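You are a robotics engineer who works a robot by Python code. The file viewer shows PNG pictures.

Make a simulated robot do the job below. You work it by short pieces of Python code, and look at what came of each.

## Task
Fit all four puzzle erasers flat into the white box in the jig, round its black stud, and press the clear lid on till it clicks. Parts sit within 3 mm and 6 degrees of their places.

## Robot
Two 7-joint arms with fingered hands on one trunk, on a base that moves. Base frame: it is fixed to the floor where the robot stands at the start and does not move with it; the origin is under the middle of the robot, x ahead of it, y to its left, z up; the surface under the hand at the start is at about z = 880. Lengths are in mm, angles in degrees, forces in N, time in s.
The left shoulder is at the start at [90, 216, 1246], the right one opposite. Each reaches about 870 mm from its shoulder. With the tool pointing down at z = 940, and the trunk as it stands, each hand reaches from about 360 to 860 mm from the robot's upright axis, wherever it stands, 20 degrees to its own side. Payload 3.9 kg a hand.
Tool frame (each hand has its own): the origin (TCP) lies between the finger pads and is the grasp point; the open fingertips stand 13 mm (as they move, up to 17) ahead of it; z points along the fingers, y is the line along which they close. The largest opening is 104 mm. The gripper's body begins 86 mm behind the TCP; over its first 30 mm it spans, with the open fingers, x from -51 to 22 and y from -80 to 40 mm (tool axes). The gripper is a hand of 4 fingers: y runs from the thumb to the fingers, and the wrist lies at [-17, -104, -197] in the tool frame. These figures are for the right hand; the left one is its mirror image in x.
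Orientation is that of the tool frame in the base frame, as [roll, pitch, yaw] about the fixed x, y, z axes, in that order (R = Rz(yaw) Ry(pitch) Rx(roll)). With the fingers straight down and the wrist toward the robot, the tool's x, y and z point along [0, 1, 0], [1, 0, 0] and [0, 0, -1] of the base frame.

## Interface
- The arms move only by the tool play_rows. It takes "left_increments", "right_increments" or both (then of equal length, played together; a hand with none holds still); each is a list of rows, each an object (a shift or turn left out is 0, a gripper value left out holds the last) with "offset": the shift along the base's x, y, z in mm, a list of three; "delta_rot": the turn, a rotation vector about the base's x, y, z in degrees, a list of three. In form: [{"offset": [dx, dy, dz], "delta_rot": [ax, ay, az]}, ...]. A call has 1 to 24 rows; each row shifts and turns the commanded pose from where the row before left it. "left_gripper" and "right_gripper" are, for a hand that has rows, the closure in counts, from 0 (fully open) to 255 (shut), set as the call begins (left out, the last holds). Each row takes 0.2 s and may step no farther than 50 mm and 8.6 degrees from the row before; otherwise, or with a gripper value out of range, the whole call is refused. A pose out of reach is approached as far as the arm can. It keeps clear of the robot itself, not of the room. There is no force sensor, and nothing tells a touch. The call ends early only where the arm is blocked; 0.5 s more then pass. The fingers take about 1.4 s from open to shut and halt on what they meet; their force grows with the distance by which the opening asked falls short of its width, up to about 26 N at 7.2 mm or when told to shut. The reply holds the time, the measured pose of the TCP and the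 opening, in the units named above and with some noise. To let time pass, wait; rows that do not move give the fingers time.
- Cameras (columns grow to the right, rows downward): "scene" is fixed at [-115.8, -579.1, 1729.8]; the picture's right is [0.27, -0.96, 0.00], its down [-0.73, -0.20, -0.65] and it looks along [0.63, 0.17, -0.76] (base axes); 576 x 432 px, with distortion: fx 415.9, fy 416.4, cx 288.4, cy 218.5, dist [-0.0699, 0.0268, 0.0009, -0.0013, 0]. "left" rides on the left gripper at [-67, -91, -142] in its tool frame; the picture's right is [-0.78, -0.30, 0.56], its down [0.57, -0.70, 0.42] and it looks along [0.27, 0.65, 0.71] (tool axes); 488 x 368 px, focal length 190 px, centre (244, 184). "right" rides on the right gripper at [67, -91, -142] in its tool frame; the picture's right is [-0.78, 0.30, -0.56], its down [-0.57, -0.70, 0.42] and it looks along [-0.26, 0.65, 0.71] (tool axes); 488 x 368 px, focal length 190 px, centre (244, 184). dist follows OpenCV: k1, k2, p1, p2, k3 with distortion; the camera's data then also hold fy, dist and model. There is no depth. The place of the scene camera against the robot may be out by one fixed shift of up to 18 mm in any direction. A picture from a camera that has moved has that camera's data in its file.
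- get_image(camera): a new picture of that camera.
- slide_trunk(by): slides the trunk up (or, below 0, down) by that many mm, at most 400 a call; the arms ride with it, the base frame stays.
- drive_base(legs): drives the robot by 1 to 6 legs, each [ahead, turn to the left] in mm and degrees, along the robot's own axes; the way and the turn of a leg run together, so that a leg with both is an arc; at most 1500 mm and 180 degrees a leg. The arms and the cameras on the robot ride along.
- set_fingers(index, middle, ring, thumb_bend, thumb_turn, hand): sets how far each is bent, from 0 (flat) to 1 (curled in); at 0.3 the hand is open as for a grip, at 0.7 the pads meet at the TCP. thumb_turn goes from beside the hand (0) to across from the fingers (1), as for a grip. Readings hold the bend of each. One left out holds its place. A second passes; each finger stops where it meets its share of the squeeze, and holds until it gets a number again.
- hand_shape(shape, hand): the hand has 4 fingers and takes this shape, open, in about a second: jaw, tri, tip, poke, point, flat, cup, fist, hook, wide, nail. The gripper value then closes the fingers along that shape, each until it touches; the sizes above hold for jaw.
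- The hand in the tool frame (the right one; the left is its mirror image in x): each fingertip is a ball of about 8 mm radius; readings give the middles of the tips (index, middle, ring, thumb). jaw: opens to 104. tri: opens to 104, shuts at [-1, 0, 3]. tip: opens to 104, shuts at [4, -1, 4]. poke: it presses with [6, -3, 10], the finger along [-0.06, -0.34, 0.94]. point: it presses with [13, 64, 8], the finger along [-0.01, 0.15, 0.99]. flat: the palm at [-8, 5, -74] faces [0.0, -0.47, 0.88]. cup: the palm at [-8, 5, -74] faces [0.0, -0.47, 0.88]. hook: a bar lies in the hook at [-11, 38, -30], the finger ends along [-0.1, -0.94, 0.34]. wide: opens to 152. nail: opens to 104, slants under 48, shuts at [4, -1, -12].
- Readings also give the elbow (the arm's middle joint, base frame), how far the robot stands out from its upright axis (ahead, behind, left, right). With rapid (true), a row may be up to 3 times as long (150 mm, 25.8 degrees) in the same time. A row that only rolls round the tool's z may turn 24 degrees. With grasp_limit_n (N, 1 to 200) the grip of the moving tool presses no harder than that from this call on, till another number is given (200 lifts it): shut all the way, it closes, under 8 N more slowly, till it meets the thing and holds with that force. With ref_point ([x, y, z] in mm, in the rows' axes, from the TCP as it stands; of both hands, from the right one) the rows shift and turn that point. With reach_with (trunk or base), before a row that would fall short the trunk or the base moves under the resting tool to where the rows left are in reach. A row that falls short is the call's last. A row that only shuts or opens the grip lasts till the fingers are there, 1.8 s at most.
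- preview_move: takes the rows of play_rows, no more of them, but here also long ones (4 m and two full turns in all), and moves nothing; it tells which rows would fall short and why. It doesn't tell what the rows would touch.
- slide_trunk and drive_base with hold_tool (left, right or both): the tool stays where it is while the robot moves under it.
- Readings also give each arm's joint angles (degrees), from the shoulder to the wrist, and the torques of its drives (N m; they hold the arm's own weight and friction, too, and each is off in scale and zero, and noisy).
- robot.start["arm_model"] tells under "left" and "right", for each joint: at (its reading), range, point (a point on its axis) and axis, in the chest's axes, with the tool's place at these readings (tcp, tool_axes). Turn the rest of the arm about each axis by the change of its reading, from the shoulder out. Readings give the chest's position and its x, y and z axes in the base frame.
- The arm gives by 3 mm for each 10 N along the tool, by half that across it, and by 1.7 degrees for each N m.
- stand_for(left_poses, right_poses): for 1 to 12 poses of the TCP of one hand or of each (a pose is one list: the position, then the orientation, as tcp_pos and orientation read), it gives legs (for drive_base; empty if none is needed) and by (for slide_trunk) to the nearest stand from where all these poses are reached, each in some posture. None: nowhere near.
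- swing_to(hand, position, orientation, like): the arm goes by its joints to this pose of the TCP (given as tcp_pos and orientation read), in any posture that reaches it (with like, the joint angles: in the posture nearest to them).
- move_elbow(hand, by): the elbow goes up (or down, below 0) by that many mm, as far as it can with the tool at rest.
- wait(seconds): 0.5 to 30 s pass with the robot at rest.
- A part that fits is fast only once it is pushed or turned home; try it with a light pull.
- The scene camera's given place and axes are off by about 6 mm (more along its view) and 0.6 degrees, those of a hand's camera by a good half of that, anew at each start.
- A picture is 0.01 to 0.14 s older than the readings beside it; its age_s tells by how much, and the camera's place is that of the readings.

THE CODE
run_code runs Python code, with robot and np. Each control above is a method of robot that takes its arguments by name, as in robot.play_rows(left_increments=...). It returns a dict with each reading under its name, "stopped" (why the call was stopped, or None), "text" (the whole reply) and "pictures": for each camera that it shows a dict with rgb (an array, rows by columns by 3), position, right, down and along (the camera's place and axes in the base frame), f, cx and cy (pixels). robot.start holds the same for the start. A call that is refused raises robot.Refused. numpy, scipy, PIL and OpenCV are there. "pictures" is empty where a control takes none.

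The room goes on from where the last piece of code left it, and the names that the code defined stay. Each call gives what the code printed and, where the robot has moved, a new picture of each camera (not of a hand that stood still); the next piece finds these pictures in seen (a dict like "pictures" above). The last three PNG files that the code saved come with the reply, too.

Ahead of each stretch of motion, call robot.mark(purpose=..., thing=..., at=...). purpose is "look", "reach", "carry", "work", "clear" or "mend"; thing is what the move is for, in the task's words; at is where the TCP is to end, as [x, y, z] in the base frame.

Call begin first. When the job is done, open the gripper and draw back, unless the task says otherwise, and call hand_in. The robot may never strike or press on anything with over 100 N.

Request:
begin()

```text
The code runs in /workdir/runs/start0.
t: 0.0
left_tcp_pos: [597.4, -105.8, 1158.2]
left_orientation: [179.9, 0.0, 90.0]
left_opening: 103.7
left_shape: jaw
left_bend: [0.3, 0.3, 0.3, 0.3, 0.98]
left_fingertips: [[-12.0, 59.1, 2.7], [10.9, 60.1, 3.9], [35.2, 59.3, -1.0], [0.9, -60.5, 0.7]]
left_joint angles: [101.5, 29.8, -68.9, 72.4, -111.3, 83.9, -115.9]
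left_joint torques: [11.25, 6.56, 5.09, -3.58, -0.02, -0.08, 0.05]
left_elbow: [372.1, 230.3, 1321.1]
right_tcp_pos: [414.9, -443.5, 1162.6]
right_orientation: [-180.0, -0.1, 90.0]
right_opening: 103.9
right_shape: jaw
right_bend: [0.3, 0.3, 0.3, 0.3, 0.98]
right_fingertips: [[13.0, 58.8, 2.8], [-10.5, 59.6, 4.7], [-35.1, 58.7, -0.3], [-0.3, -59.7, 1.3]]
right_joint angles: [0.4, 56.9, 41.8, 132.3, 70.2, -107.3, 18.1]
right_joint torques: [6.38, 10.27, 6.69, 1.96, -0.74, 0.88, 0.08]
right_elbow: [94.4, -477.6, 1080.5]
trunk travel left (down, up): [-675.0, 265.0]
robot x, y, heading: [-0.6, 1.2, 0.1]
stands out: [675.0, 235.0, 301.0, 550.0]
chest position: [0.4, 0.3, 1221.7]
chest axes: [[1.0, 0.0, -0.0002], [0.0, 1.0, 0.0002], [0.0002, -0.0002, 1.0]]
at 0 s; pictures: scene, right, left
```

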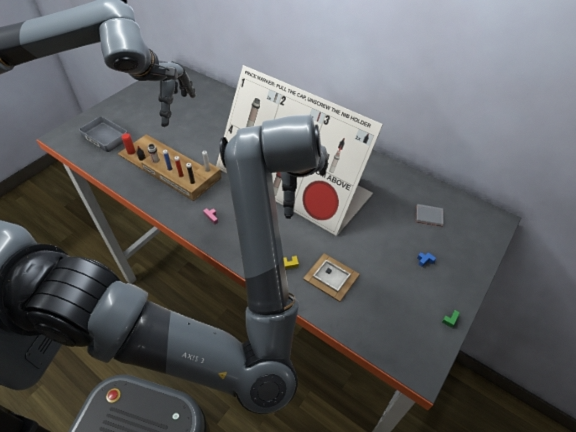

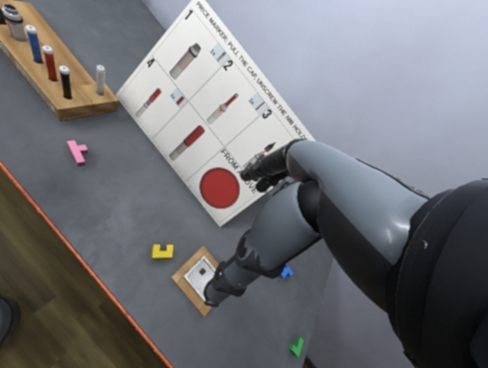

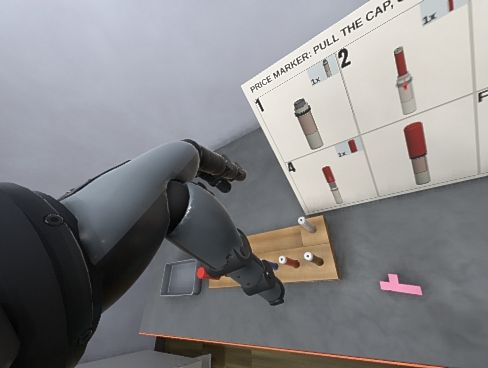

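```python
import numpy as np, cv2, json
from PIL import Image
S=robot.start
print(S.keys())
for k,p in S['pictures'].items():
    print(k,{a:(b if a!='rgb' else b.shape) for a,b in p.items()})
print(S['arm_model'])
def crop(p,box,s,name):
    im=Image.fromarray(p['rgb'] if isinstance(p,dict) else p).crop(box)
    im=im.resize((im.width*s,im.height*s),Image.BICUBIC); im.save(name)
crop(S['pictures']['scene'],(180,170,500,350),4,'a.png')
crop(S['pictures']['right'],(130,220,330,368),6,'b.png')
crop(S['pictures']['scene'],(270,235,370,315),10,'c.png')
```

```text
dict_keys(['stopped', 'text', 't', 'left_tcp_pos', 'left_orientation', 'left_opening', 'left_shape', 'left_bend', 'left_fingertips', 'left_joint angles', 'left_joint torques', 'left_elbow', 'right_tcp_pos', 'right_orientation', 'right_opening', 'right_shape', 'right_bend', 'right_fingertips', 'right_joint angles', 'right_joint torques', 'right_elbow', 'trunk travel left (down, up)', 'robot x, y, heading', 'stands out', 'chest position', 'chest axes', 'pictures', 'arm_model'])
scene {'position': array([-115.8, -579.1, 1729.8]), 'right': array([ 0.2663, -0.9639,  0.    ]), 'down': array([-0.7296, -0.2015, -0.6536]), 'along': array([ 0.63  ,  0.174 , -0.7569]), 'f': 415.9, 'cx': 288.4, 'cy': 218.5, 'fy': 416.4, 'dist': array([-0.0699,  0.0268,  0.0009, -0.0013,  0.    ]), 'model': 'radial', 'age_s': 0.093, 'rgb': (432, 576, 3)}
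right {'position': array([ 324.1, -377. , 1304. ]), 'right': array([ 0.2966, -0.7762,  0.5563]), 'down': array([-0.7012, -0.5725, -0.425 ]), 'along': array([ 0.6484, -0.264 , -0.714 ]), 'f': 190.4, 'cx': 244.0, 'cy': 184.0, 'age_s': 0.019, 'rgb': (368, 488, 3)}
left {'position': array([ 505.8, -171.8, 1302.1]), 'right': array([-0.2962, -0.7761, -0.5568]), 'down': array([-0.7007,  0.5727, -0.4255]), 'along': array([ 0.6491,  0.2641, -0.7134]), 'f': 190.4, 'cx': 244.0, 'cy': 184.0, 'age_s': 0.018, 'rgb': (368, 488, 3)}
{'left': {'at': [101.46, 29.79, -68.86, 72.39, -111.32, 83.94, -115.94], 'range': [[-66.0, 170.0], [-23.0, 147.0], [-147.0, 147.0], [2.0, 144.0], [-164.0, 164.0], [-115.0, 115.0], [-172.0, 172.0]], 'point': [[69.8, 153.7, 0.1], [89.9, 216.0, 23.6], [172.9, 229.1, 45.3], [370.3, 230.3, 99.0], [441.1, 146.0, 124.6], [492.2, -88.2, 132.5], [525.4, -88.2, 88.6]], 'axis': [[0.0001, -0.9554, -0.2954], [-0.1989, -0.2895, 0.9363], [-0.9564, -0.1512, -0.2499], [0.2626, -0.0708, -0.9623], [-0.4111, 0.894, -0.178], [0.7177, 0.4379, 0.5414], [-0.6023, 0.0001, 0.7983]], 'slides': [False, False, False, False, False, False, False], 'tcp': [596.8, -105.0, -64.0], 'tool_axes': [[-0.0003, 1.0, -0.0003], [1.0, 0.0003, 0.0006], [0.0006, -0.0003, -1.0]]}, 'right': {'at': [0.4, 56.89, 41.79, 132.35, 70.22, -107.34, 18.09], 'range': [[-66.0, 170.0], [-23.0, 147.0], [-147.0, 147.0], [2.0, 144.0], [-164.0, 164.0], [-115.0, 115.0], [-172.0, 172.0]], 'point': [[69.8, -153.3, 0.1], [69.9, -222.8, 0.1], [70.4, -295.5, -47.3], [93.6, -475.9, -141.0], [168.1, -469.3, -56.2], [309.7, -459.1, 137.1], [342.8, -459.1, 93.1]], 'axis': [[-0.0001, -0.9553, 0.2957], [-1.0, -0.0021, -0.0069], [0.0055, -0.8377, -0.5461], [-0.6698, -0.4086, 0.62], [0.5451, 0.2964, 0.7842], [0.2479, -0.9506, 0.187],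 [0.602, -0.0001, -0.7985]], 'slides': [False, False, False, False, False, False, False], 'tcp': [414.2, -442.3, -59.5], 'tool_axes': [[0.0, 1.0, -0.0002], [1.0, 0.0, 0.0002], [0.0002, -0.0002, -1.0]]}}
at 0 s; pictures: a.png, b.png, c.png
```

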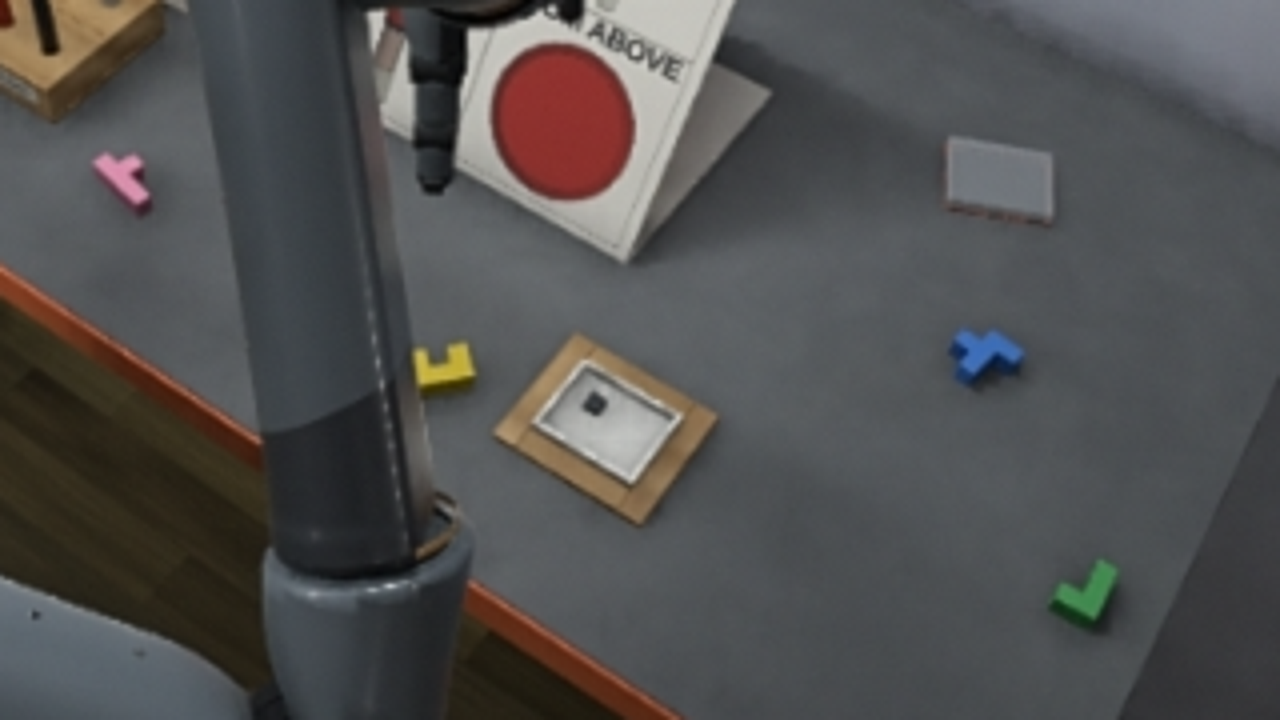

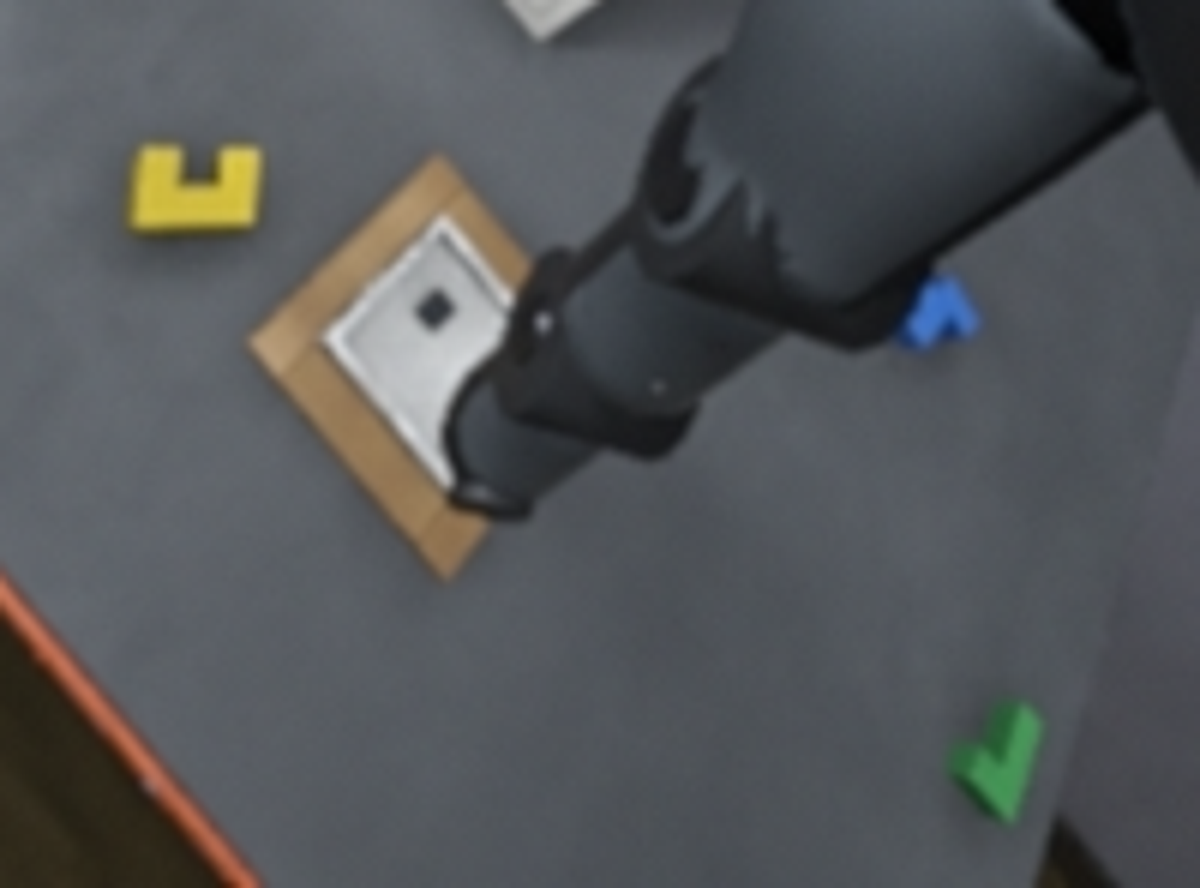

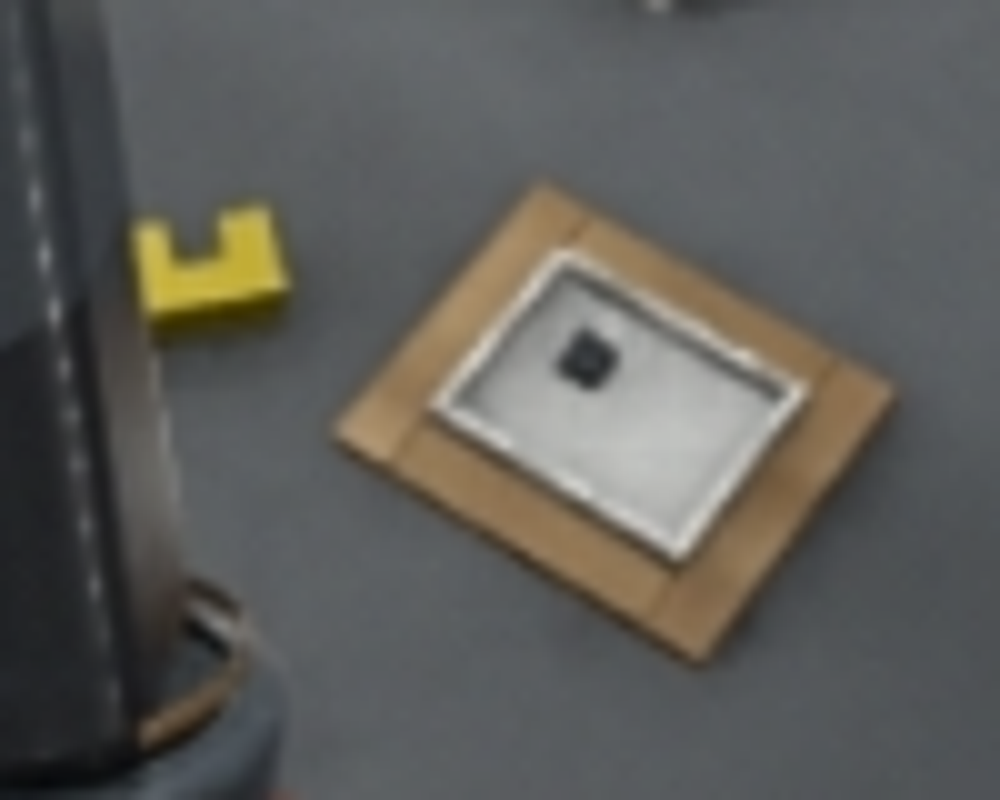

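```python
def proj(p,P):
    P=np.asarray(P,float); d=P-np.asarray(p['position'])
    x=d@np.asarray(p['right']); y=d@np.asarray(p['down']); z=d@np.asarray(p['along'])
    x=x/z;y=y/z
    if 'dist' in p and p['dist'] is not None:
        k1,k2,p1,p2,k3=p['dist']; r2=x*x+y*y; g=1+k1*r2+k2*r2**2+k3*r2**3
        x,y=x*g+2*p1*x*y+p2*(r2+2*x*x), y*g+p1*(r2+2*y*y)+2*p2*x*y
    return np.stack([p['f']*x+p['cx'],p.get('fy',p['f'])*y+p['cy']],-1)
def ray(p,uv):
    u,v=uv; x=(u-p['cx'])/p['f']; y=(v-p['cy'])/p.get('fy',p['f'])
    if 'dist' in p and p['dist'] is not None:
        K=np.array([[p['f'],0,p['cx']],[0,p['fy'],p['cy']],[0,0,1]])
        x,y=cv2.undistortPoints(np.array([[[u,v]]],float),K,np.array(p['dist']))[0,0]
    d=x*np.asarray(p['right'])+y*np.asarray(p['down'])+np.asarray(p['along'])
    return d/np.linalg.norm(d)
def hit(p,uv,z):
    d=ray(p,uv);o=np.asarray(p['position']);return o+d*(z-o[2])/d[2]
def tri(obs):
    A=np.zeros((3,3));b=np.zeros(3)
    for p,uv in obs:
        d=ray(p,uv);M=np.eye(3)-np.outer(d,d);A+=M;b+=M@np.asarray(p['position'])
    X=np.linalg.solve(A,b)
    return X,[np.round(proj(p,X)-uv,1) for p,uv in obs]
def ortho(p,cx,cy,z,half,s,grid=10,interp=cv2.INTER_CUBIC):
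    # picture: up = +x, right = -y
    hx,hy=(half,half) if np.isscalar(half) else half
    n=int(2*hx*s);m=int(2*hy*s)
    r,c=np.mgrid[0:n,0:m]
    X=cx+hx-(r+.5)/s;Y=cy+hy-(c+.5)/s
    uv=proj(p,np.stack([X,Y,np.full_like(X,z)],-1)).astype(np.float32)
    im=cv2.remap(np.clip(p['rgb'],0,255).astype(np.float32),uv[...,0],uv[...,1],interp)
    im=np.clip(im,0,255).astype(np.uint8).copy()
    if grid:
        for x in np.arange(np.ceil((cx-hx)/grid)*grid,cx+hx,grid):
            rr=int((cx+hx-x)*s); cv2.line(im,(0,rr),(8,rr),(255,255,0),1); cv2.putText(im,str(int(x)),(10,rr+4),0,0.4,(255,255,0),1)
            for y in np.arange(np.ceil((cy-hy)/grid)*grid,cy+hy,grid):
                cv2.circle(im,(int((cy+hy-y)*s),rr),1,(0,255,255),-1)
        for y in np.arange(np.ceil((cy-hy)/grid)*grid,cy+hy,grid):
            cc=int((cy+hy-y)*s); cv2.line(im,(cc,0),(cc,8),(255,255,0),1); cv2.putText(im,str(int(y)),(cc-16,20),0,0.4,(255,255,0),1)
    return im
def save(im,n): Image.fromarray(im).save(n)
def avg(cam,n=8):
    ps=[]
    for i in range(n):
        r=robot.get_image(camera=cam); ps.append(r['pictures'][cam])
    p=dict(ps[-1]); p['rgb']=np.mean([q['rgb'].astype(np.float32) for q in ps],0).round().astype(np.uint8)
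    for k in ['position','right','down','along']:
        p[k]=np.mean([q[k] for q in ps],0)
    return p
sc0=avg('scene');r0=avg('right');l0=avg('left')
save(ortho(sc0,560,-480,885,(220,400),1.7,50),'a.png')
save(ortho(r0,560,-480,885,(220,400),1.7,50),'b.png')
save(ortho(l0,560,-280,885,(220,400),1.7,50),'c.png')
```

```text
at 0 s; pictures: a.png, b.png, c.png
```

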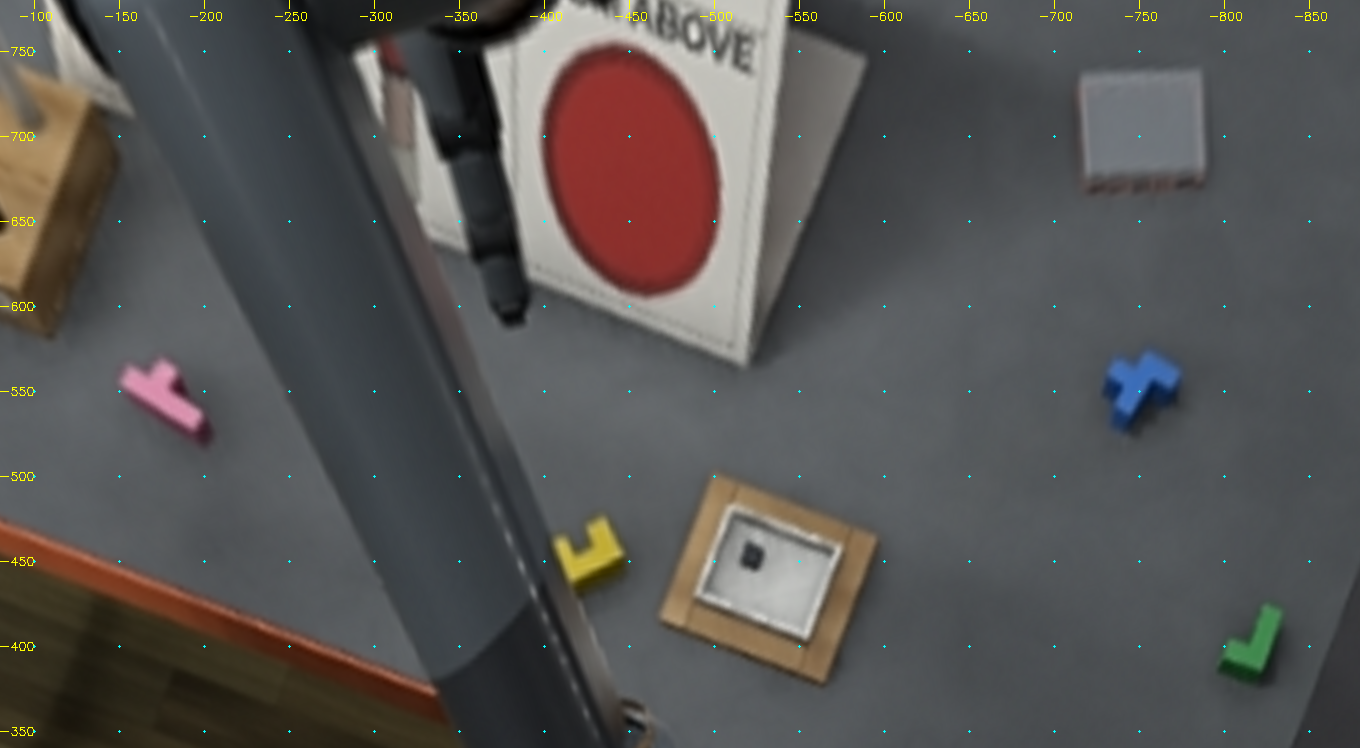

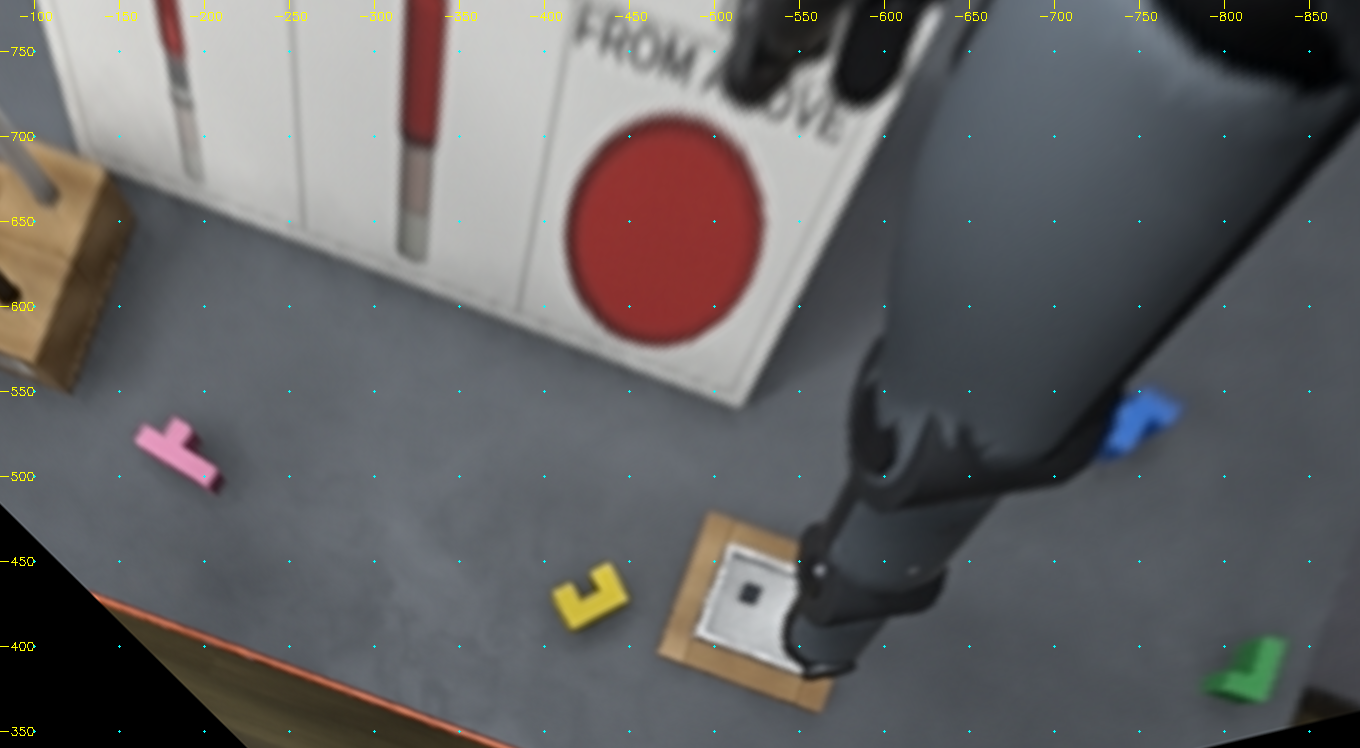

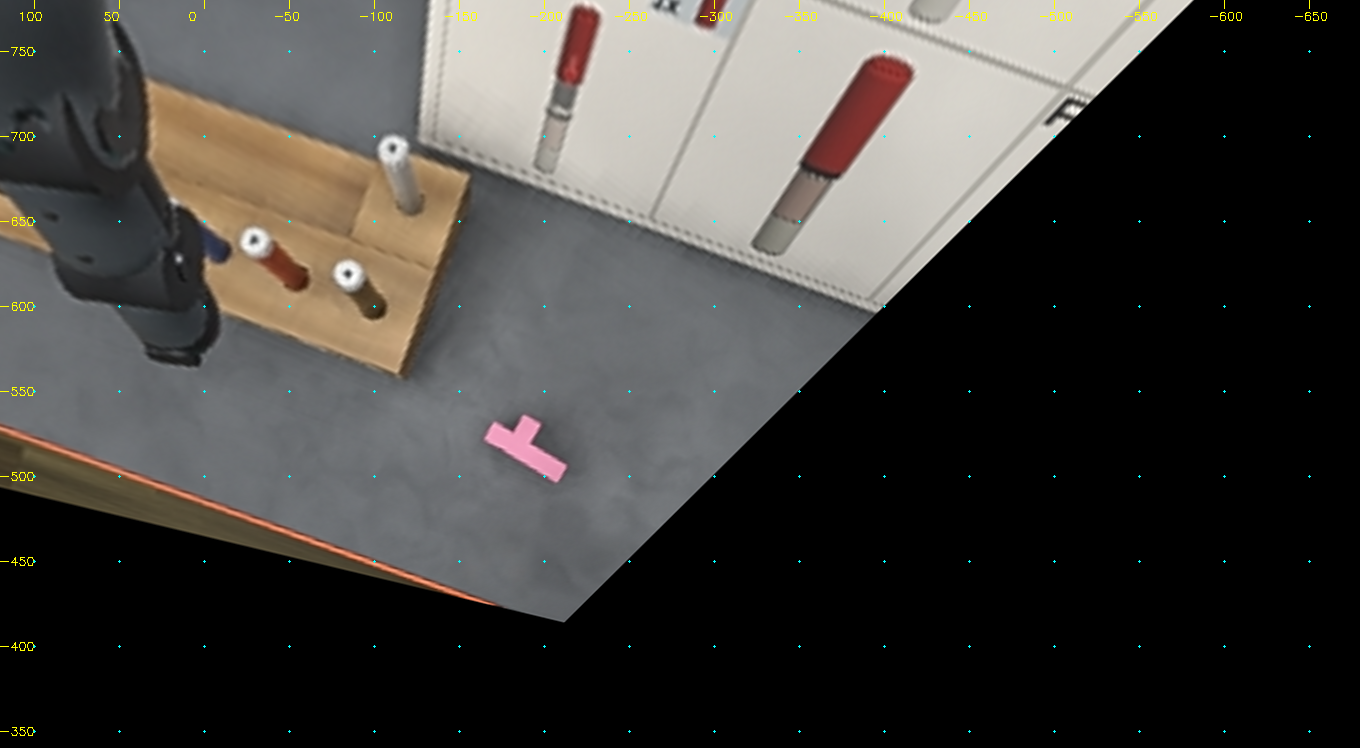

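```python
sc0=avg('scene',24)
t=[ortho(sc0,x,y,890,40,5,10) for x,y in [(545,-180),(450,-425),(550,-750),(402,-815),(440,-532),(700,-752)]]
save(np.vstack([np.hstack(t[:3]),np.hstack(t[3:])]),'a.png')
t=[ortho(r0,x,y,890,40,5,10) for x,y in [(512,-185),(427,-425),(530,-750),(385,-815),(425,-532)]]+[ortho(l0,515,-187,890,40,5,10)]
save(np.vstack([np.hstack(t[:3]),np.hstack(t[3:])]),'b.png')
crop(sc0,(405,195,455,275),12,'c.png')
```

```text
at 0 s; pictures: a.png, b.png, c.png
```

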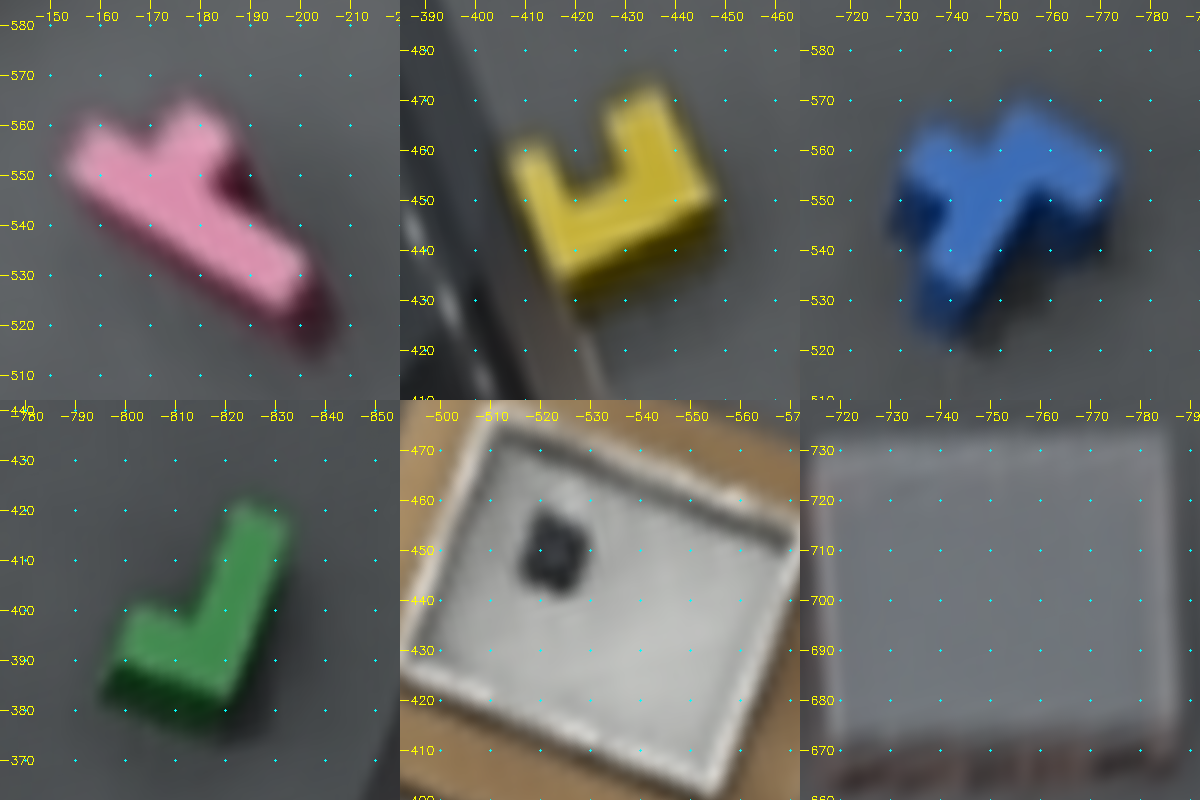

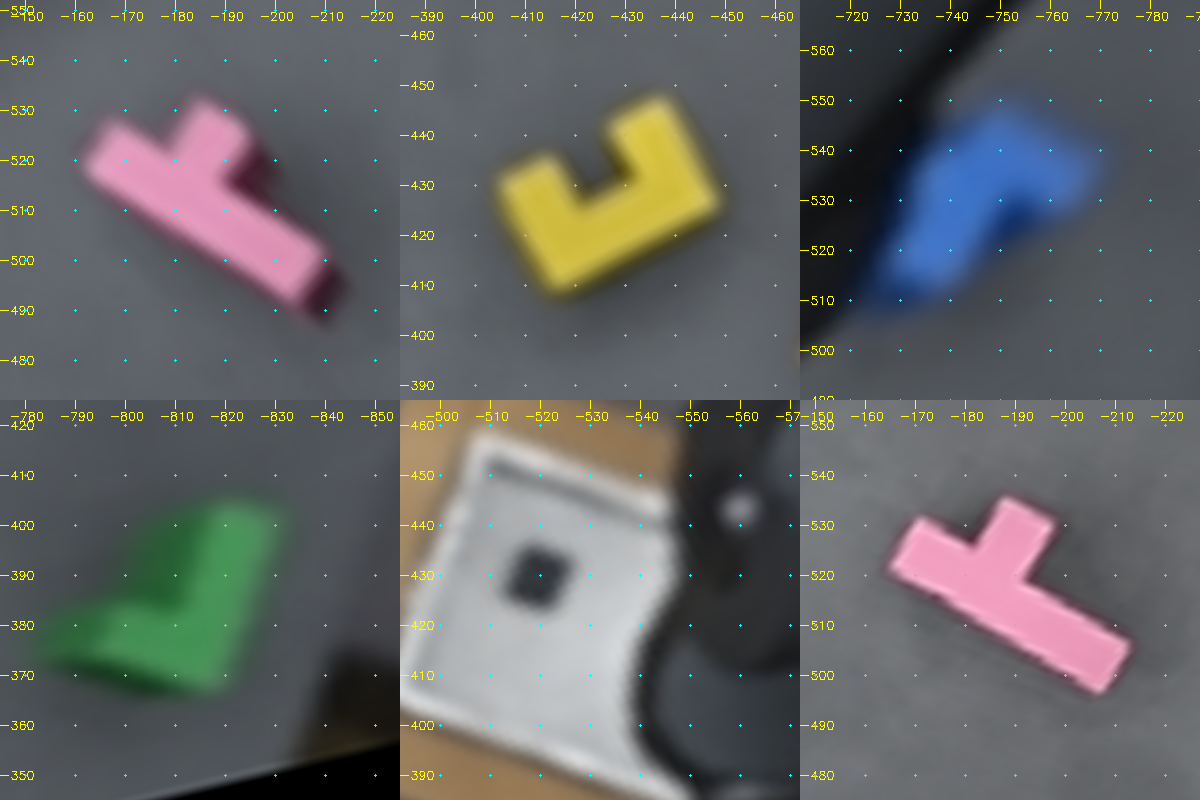

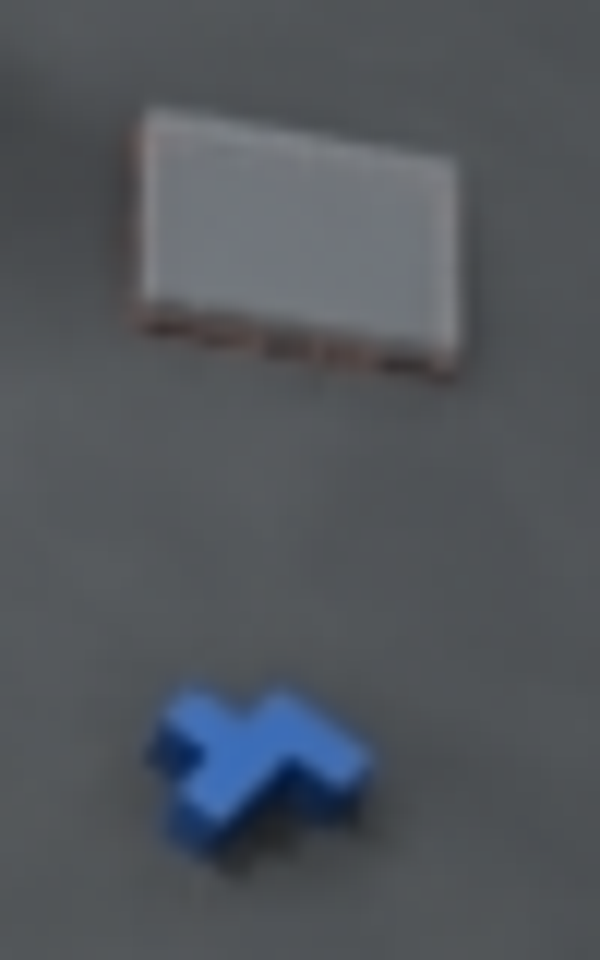

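```python
shapes={'pink':[(0,1),(1,0),(1,1),(1,2),(1,3)],'yellow':[(0,0),(0,2),(1,0),(1,1),(1,2)],'blue':[(0,1),(0,2),(1,0),(1,1),(2,1)],'green':[(0,1),(1,1),(2,1),(2,0)]}
def rots(c,flip=False):
    out=[]
    for f in ([0,1] if flip else [0]):
        cc=[(r,-q) if f else (r,q) for r,q in c]
        for k in range(4):
            mr=min(r for r,q in cc);mq=min(q for r,q in cc)
            out.append((f,k*90,[(r-mr,q-mq) for r,q in cc]))
            cc=[(-q,r) for r,q in cc]  # ccw
    return out
def solve(flip):
    res=[];names=list(shapes)
    def rec(i,used,pl):
        if i==4: res.append(list(pl));return
        for f,k,c in rots(shapes[names[i]],flip):
            for r in range(4):
                for q in range(5):
                    s={(a+r,b+q) for a,b in c}
                    if all(a<4 and b<5 for a,b in s) and not s&used: rec(i+1,used|s,pl+[(names[i],f,k,s)])
    rec(0,{(1,1)},[]);return res
for fl in [False,True]:
    print('flip',fl)
    for s in solve(fl):
        g=[['#']*5 for _ in range(4)]
        for n,f,k,c in s:
            for a,b in c:g[a][b]=n[0]
        print([(n,f,k) for n,f,k,c in s]);print('\n'.join(''.join(r) for r in g))
def o2p(p,x,y,z): return proj(p,[x,y,z])
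for a,b in [((519,-161.5),(522,-165)),((528.5,-167.5),(531.5,-171)),((533,-185),(536,-188.5)),((490.5,-204.5),(496,-207)),((501,-211),(505.5,-213))]:
    print(tri([(r0,o2p(r0,*a,890)),(l0,o2p(l0,*b,890))]))
```

```text
flip False
[('pink', 0, 0), ('yellow', 0, 180), ('blue', 0, 270), ('green', 0, 180)]
ggyyy
g#yby
gpbbb
ppppb
flip True
[('pink', 0, 0), ('yellow', 0, 180), ('blue', 0, 270), ('green', 0, 180)]
ggyyy
g#yby
gpbbb
ppppb
[('pink', 0, 0), ('yellow', 1, 180), ('blue', 0, 270), ('green', 0, 180)]
ggyyy
g#yby
gpbbb
ppppb
(array([ 520.22068978, -163.55515456,  891.18618743]), [array([ 1.6, -0. ]), array([-0.1,  1.5])])
(array([ 529.6874375 , -169.54100119,  891.25907159]), [array([ 1.5, -0.1]), array([-0.1,  1.5])])
(array([ 534.16852105, -186.98483934,  891.33750515]), [array([ 1.5, -0.1]), array([-0. ,  1.5])])
(array([ 493.72877644, -205.33286964,  887.63640245]), [array([ 2. , -0.2]), array([0.1, 2.2])])
(array([ 503.70813262, -211.67015986,  888.05125322]), [array([ 1.6, -0.2]), array([0. , 1.7])])
at 0 s; pictures: none, as the robot has not moved
```

```python
from scipy.spatial.transform import Rotation as Rot
from scipy.optimize import least_squares
AM=S['arm_model']
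def fk(hand,q,full=False):
    m=AM[hand];R=np.eye(3);t=np.zeros(3);pts=[]
    for i in range(7):
        a=np.array(m['axis'][i]);a/=np.linalg.norm(a);p=np.array(m['point'][i])
        pts.append(R@p+t)
        Ri=Rot.from_rotvec(a*np.radians(q[i]-m['at'][i])).as_matrix()
        t=R@(p-Ri@p)+t;R=R@Ri
    P=R@np.array(m['tcp'])+t;T=R@np.array(m['tool_axes']).T
    return (P,T,np.array(pts)) if full else (P,T)
def Rdown(yaw): return Rot.from_euler('xyz',[180,0,yaw],degrees=True).as_matrix()
def ik(hand,P,T,q0,w=0.02):
    rg=np.array(AM[hand]['range'],float)
    def f(q):
        p,t=fk(hand,q)
        return np.r_[p-P,np.degrees(Rot.from_matrix(t@T.T).as_rotvec())*3,w*(q-q0)]
    r=least_squares(f,np.clip(q0,rg[:,0]+4,rg[:,1]-4),bounds=(rg[:,0]+3,rg[:,1]-3),max_nfev=40)
    return r.x,np.linalg.norm(r.fun[:6])
crop(sc0,(200,40,420,260),4,'a.png')
crop(sc0,(0,200,460,432),2,'b.png')
print(tri([(r0,(194,-3)),(l0,(241,84))]))
print(tri([(sc0,(243,66)),(l0,(241,84))]))
print(hit(sc0,(382,124),1130),hit(sc0,(382,124),1160))
print(hit(sc0,(431,409),880),hit(sc0,(521,219),880),hit(sc0,(37,141),880))
print(hit(sc0,(140,395),300),hit(sc0,(140,395),600),hit(sc0,(140,395),1200))
def pose(x,y,z,yaw): return [x,y,z,180,0,yaw]
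print(robot.stand_for(right_poses=[pose(515,-187,895,90),pose(425,-425,895,30),pose(420,-530,895,160),pose(420,-530,895,-20),pose(530,-750,895,90),pose(385,-815,895,-20),pose(680,-750,895,90)]))
```

```text
(array([ 836.37458466, -177.14793858, 1134.90865195]), [array([ 3.7, -4.2]), array([2.6, 6.3])])
(array([ 868.74536604, -178.59352605, 1139.1697905 ]), [array([0.5, 2.8]), array([-3.3, -2.7])])
[ 731.02024112 -577.8051196  1130.        ] [ 688.66511069 -577.86988521 1160.        ]
[ 190.43220371 -785.55571892  880.        ] [  761.07916797 -1002.61927692   880.        ] [697.10069691 507.85179899 880.        ]
[185.26814716  22.20936337 300.        ] [ 122.09816244 -103.95709978  600.        ] [  -4.24180699 -356.29002608 1200.        ]
{'stopped': None, 'text': 'legs: [[0.0, -76.0], [309.2, 0.0], [0.0, 76.0]]\nby: 0.0', 'legs': [[0.0, -76.0], [309.2, 0.0], [0.0, 76.0]], 'by': 0.0, 'pictures': {}}
at 0 s; pictures: scene, a.png, b.png
```

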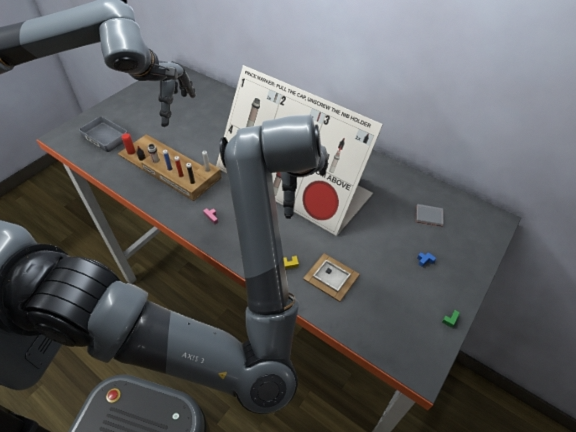

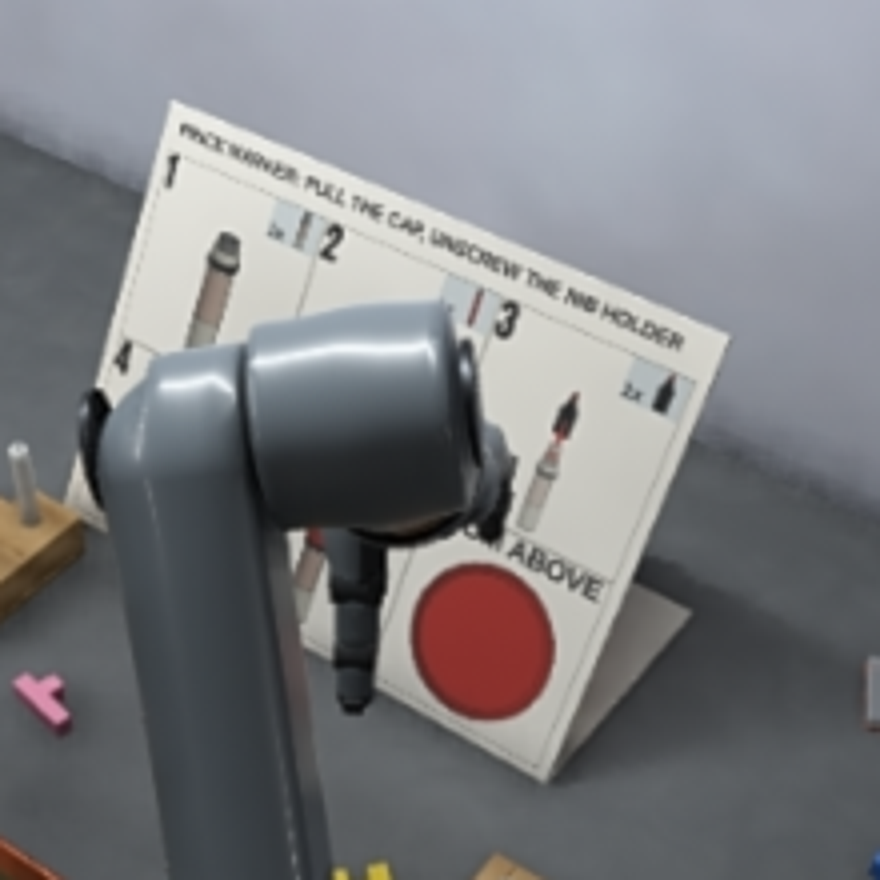

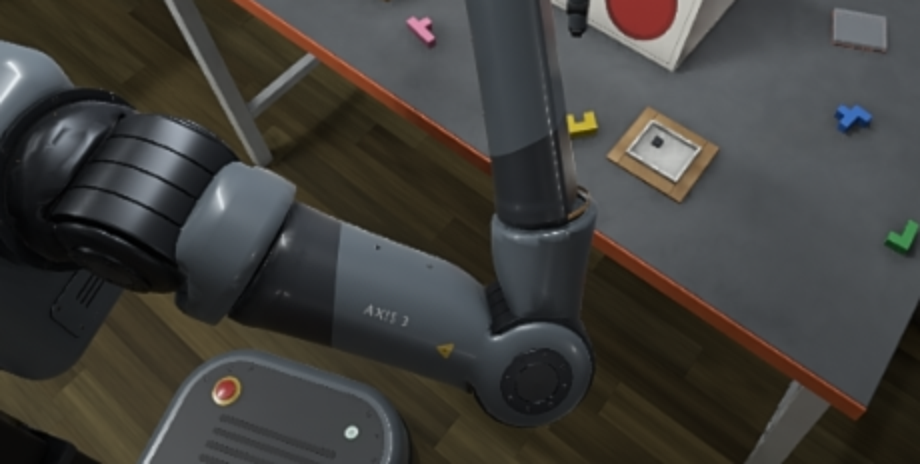

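```python
def Rz(a): return Rot.from_euler('z',a,degrees=True).as_matrix()
locs={'pink':(515,-187),'yellow':(425,-425),'box':(420,-530),'blue':(530,-750),'green':(385,-815),'lid':(680,-750)}
def yawrange(stand,xy,z=900,cz=1221.7,hand='right'):
    bx,by,h=stand
    P=Rz(-h)@(np.array([xy[0]-bx,xy[1]-by,z-cz]))
    y0=90+np.degrees(np.arctan2(P[1]+216,P[0]-90))
    y0=round((y0+h)/10)*10
    q0,e=ik(hand,P,Rdown(y0-h),np.array([40,50,0,80,60,-80,20.]),0.005)
    if e>2: return ('fail',round(e))
    out=[]
    for s in [-1,1]:
        q=q0;y=y0
        while abs(y-y0)<250:
            q2,e=ik(hand,P,Rdown(y+s*10-h),q)
            if e>2 or np.abs(q2-q).max()>40: break
            q=q2;y+=s*10
        out.append(y)
    return out
for st in [(0,0,0),(75,-300,0),(40,-240,-20),(30,-300,-20),(110,-160,-45),(100,-200,-60),(60,-330,-20)]:
    for cz in [1221.7,1120]:
        print(st,cz,{k:yawrange(st,v,cz=cz) for k,v in locs.items()})
```

```text
(0, 0, 0) 1221.7 {'pink': [10, 320], 'yellow': [-140, 290], 'box': [-50, 270], 'blue': [-10, 80], 'green': [-40, 80], 'lid': ('fail', 45)}
(0, 0, 0) 1120 {'pink': [0, 320], 'yellow': [-30, 290], 'box': [-50, 270], 'blue': [-20, 90], 'green': [-50, 90], 'lid': ('fail', 33)}
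(75, -300, 0) 1221.7 {'pink': [60, 350], 'yellow': ('fail', 14), 'box': ('fail', 32), 'blue': [-130, 280], 'green': [-40, 290], 'lid': [-60, 180]}
(75, -300, 0) 1120 {'pink': [-10, 350], 'yellow': ('fail', 40), 'box': ('fail', 56), 'blue': [-40, 280], 'green': [-160, 270], 'lid': [-60, 190]}
(40, -240, -20) 1221.7 {'pink': [0, 250], 'yellow': [10, 340], 'box': [0, 320], 'blue': [-70, 180], 'green': [-130, 260], 'lid': [10, 110]}
(40, -240, -20) 1120 {'pink': [-10, 260], 'yellow': [40, 330], 'box': [20, 320], 'blue': [-90, 190], 'green': [-60, 260], 'lid': [0, 120]}
(30, -300, -20) 1221.7 {'pink': [40, 220], 'yellow': [20, 340], 'box': [10, 330], 'blue': [-80, 210], 'green': [-130, 270], 'lid': [10, 120]}
(30, -300, -20) 1120 {'pink': [20, 230], 'yellow': [20, 340], 'box': [0, 330], 'blue': [-80, 220], 'green': [-50, 270], 'lid': [0, 130]}
(110, -160, -45) 1221.7 {'pink': [20, 230], 'yellow': [0, 310], 'box': [-10, 300], 'blue': [-30, 120], 'green': [-80, 150], 'lid': ('fail', 18)}
(110, -160, -45) 1120 {'pink': [-10, 250], 'yellow': [-10, 310], 'box': [-70, 300], 'blue': [-40, 130], 'green': [-100, 160], 'lid': ('fail', 7)}
(100, -200, -60) 1221.7 {'pink': [80, 170], 'yellow': [10, 300], 'box': [-10, 290], 'blue': [0, 100], 'green': [-60, 130], 'lid': ('fail', 56)}
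(100, -200, -60) 1120 {'pink': [40, 190], 'yellow': [-60, 300], 'box': [-70, 290], 'blue': [-10, 110], 'green': [-70, 140], 'lid': ('fail', 43)}
(60, -330, -20) 1221.7 {'pink': [50, 220], 'yellow': [20, 350], 'box': [10, 340], 'blue': [-40, 280], 'green': [-50, 280], 'lid': [-10, 140]}
(60, -330, -20) 1120 {'pink': [30, 230], 'yellow': [50, 350], 'box': [40, 340], 'blue': [-70, 280], 'green': [-40, 280], 'lid': [-20, 150]}
at 0 s; pictures: none, as the robot has not moved
```

```python
for st in [(130,0,0),(160,0,0)]:
    print(st,{k:yawrange(st,v) for k,v in locs.items()})
def RT(o): return Rot.from_euler('xyz',o,degrees=True).as_matrix()
def brief(r,h='right'):
    print('t',r['t'],'stopped',r['stopped'],'pos',r[h+'_tcp_pos'],'ori',r[h+'_orientation'],'open',r[h+'_opening'],'tips',r[h+'_fingertips'],'elbow',r[h+'_elbow'],'q',r[h+'_joint angles'],'chest',r['chest position'])
rr=robot.get_image(camera='right'); print(rr.keys()); print(rr['text'])
cmd={'P':np.array([414.9,-443.5,1162.6]),'R':Rdown(90)}
def rows_to(way,start=None,vmax=35,wmax=7,ease=True):
    # way: list of (pos, R); smooth path through them
    P0,R0=(cmd['P'],cmd['R']) if start is None else start
    Ps=[np.array(P0,float)]+[np.array(w[0],float) for w in way]; Rs=[R0]+[w[1] for w in way]
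    L=[max(np.linalg.norm(Ps[i+1]-Ps[i])/vmax,np.degrees(Rot.from_matrix(Rs[i+1]@Rs[i].T).magnitude())/wmax,1e-6) for i in range(len(way))]
    cum=np.r_[0,np.cumsum(L)]
    n=int(np.ceil(cum[-1]+(1 if ease and cum[-1]>2 else 0)-1e-6)); n=max(n,1)
    w=np.ones(n)
    if ease and n>3: w[0]=w[-1]=0.5
    s=np.cumsum(w)/w.sum()*cum[-1]
    rows=[];Pp,Rp=Ps[0],Rs[0]
    for x in s:
        i=min(np.searchsorted(cum,x-1e-9)-1,len(way)-1);i=max(i,0);a=(x-cum[i])/L[i]
        P=Ps[i]+a*(Ps[i+1]-Ps[i]);R=Rot.from_rotvec(a*Rot.from_matrix(Rs[i+1]@Rs[i].T).as_rotvec()).as_matrix()@Rs[i]
        rows.append({'offset':[float(v) for v in P-Pp],'delta_rot':[float(v) for v in np.degrees(Rot.from_matrix(R@Rp.T).as_rotvec())]});Pp,Rp=P,R
    return rows
def go(way,grip=None,vmax=35,wmax=7,ease=True,**kw):
    rows=rows_to(way,vmax=vmax,wmax=wmax,ease=ease)
    for i in range(0,len(rows),24):
        a=dict(right_increments=rows[i:i+24],**kw)
        if grip is not None:a['right_gripper']=int(grip)
        r=robot.play_rows(**a)
        if r['stopped']: print('STOP',r['text']);break
    cmd['P']=np.array(way[-1][0],float);cmd['R']=way[-1][1]
    brief(r);return r
print(robot.preview_move(right_increments=rows_to([((423,-428,1000),Rdown(28)),((423,-428,895),Rdown(28))]))['text'])
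robot.mark(purpose='reach',thing='yellow eraser',at=[423,-428,895])
r=robot.hand_shape(shape='nail',hand='right');brief(r)
r=go([((423,-428,1010),Rdown(45))],grip=138)
```

```text
(130, 0, 0) {'pink': ('fail', 5), 'yellow': ('fail', 17), 'box': [-40, 280], 'blue': [-60, 110], 'green': [-80, 100], 'lid': [0, 70]}
(160, 0, 0) {'pink': ('fail', 24), 'yellow': ('fail', 36), 'box': [20, 60], 'blue': [-70, 120], 'green': [-80, 100], 'lid': [-20, 80]}
dict_keys(['stopped', 'text', 'taken', 'pictures'])
taken
every row is in reach
right fingertips at the last pose, as now bent (base frame): [[461.0, -474.0, 892.0], [441.0, -485.0, 891.0], [419.0, -496.0, 895.0], [394.0, -374.0, 894.0]]
t 0.9 stopped None pos [414.8, -443.5, 1162.6] ori [-180.0, -0.1, 90.0] open 98.0 tips [[12.1, 58.1, 3.1], [-11.8, -4.0, -41.6], [-30.1, -7.9, -51.2], [-0.3, -59.7, 1.3]] elbow [94.4, -477.6, 1080.5] q [0.4, 56.9, 41.8, 132.4, 70.2, -107.3, 18.1] chest [0.3, 0.3, 1221.7]
t 3.0 stopped None pos [421.8, -429.4, 1010.1] ori [179.9, -0.1, 45.0] open 47.8 tips [[10.0, 30.7, -12.4], [-10.6, -4.3, -45.6], [-29.0, -6.7, -54.4], [1.1, -33.2, -13.8]] elbow [25.8, -475.2, 1076.5] q [-17.1, 58.1, 12.3, 139.8, 28.9, -97.4, 69.2] chest [0.3, 0.3, 1221.6]
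at 3 s; pictures: scene, right
```

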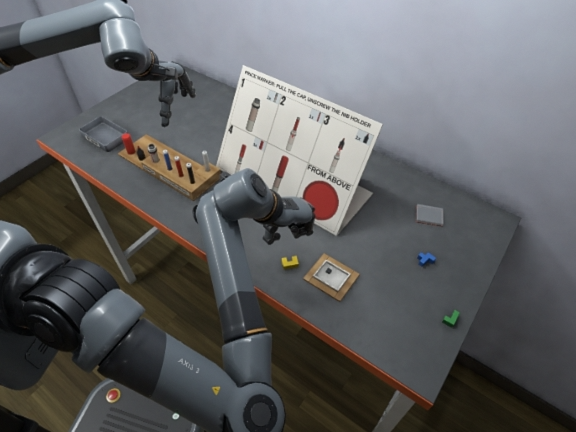

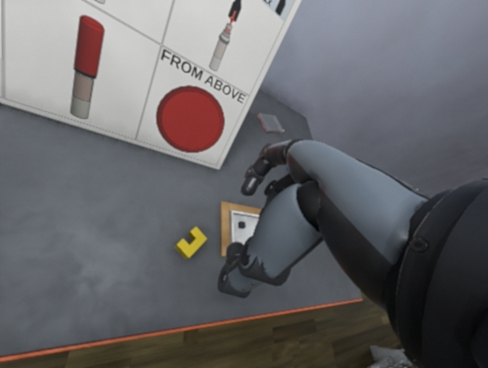

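```python
def avg(cam,n=12):
    ps=[robot.get_image(camera=cam)['pictures'][cam] for i in range(n)]
    p=dict(ps[-1]); p['rgb']=np.mean([q['rgb'].astype(np.float32) for q in ps],0)
    for k in ['position','right','down','along']:
        p[k]=np.mean([q[k] for q in ps],0)
    p['sd']=np.std([q['position'] for q in ps],0)
    p['sda']=np.std([q['along'] for q in ps],0)
    return p
def crop(p,box,s,name=None,gamma=1.0):
    a=np.clip(255*(np.asarray(p['rgb'],float)/255)**gamma,0,255).astype(np.uint8)
    im=Image.fromarray(a).crop(box)
    im=im.resize((int(im.width*s),int(im.height*s)),Image.BICUBIC)
    if name: im.save(name)
    return np.array(im)
r1=avg('right',16);print({k:v for k,v in r1.items() if k!='rgb'})
print(r0['position'])
crop(r1,(160,130,320,310),6,'a.png',0.6)
sc1=avg('scene',16)
crop(sc1,(245,190,365,305),9,'b.png',0.7)
save(ortho(r1,425,-470,890,(70,100),6,10),'c.png')
```

```text
{'position': array([ 405.3, -318.2, 1152.6]), 'right': array([-0.3383, -0.758 ,  0.5577]), 'down': array([-0.9007,  0.0891, -0.4253]), 'along': array([ 0.2727, -0.6461, -0.7129]), 'f': 190.4, 'cx': 244.0, 'cy': 184.0, 'age_s': 0.042, 'sd': array([1.13686838e-13, 5.68434189e-14, 2.27373675e-13]), 'sda': array([0., 0., 0.])}
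[ 324.1 -377.  1304. ]
at 3 s; pictures: a.png, b.png, c.png
```

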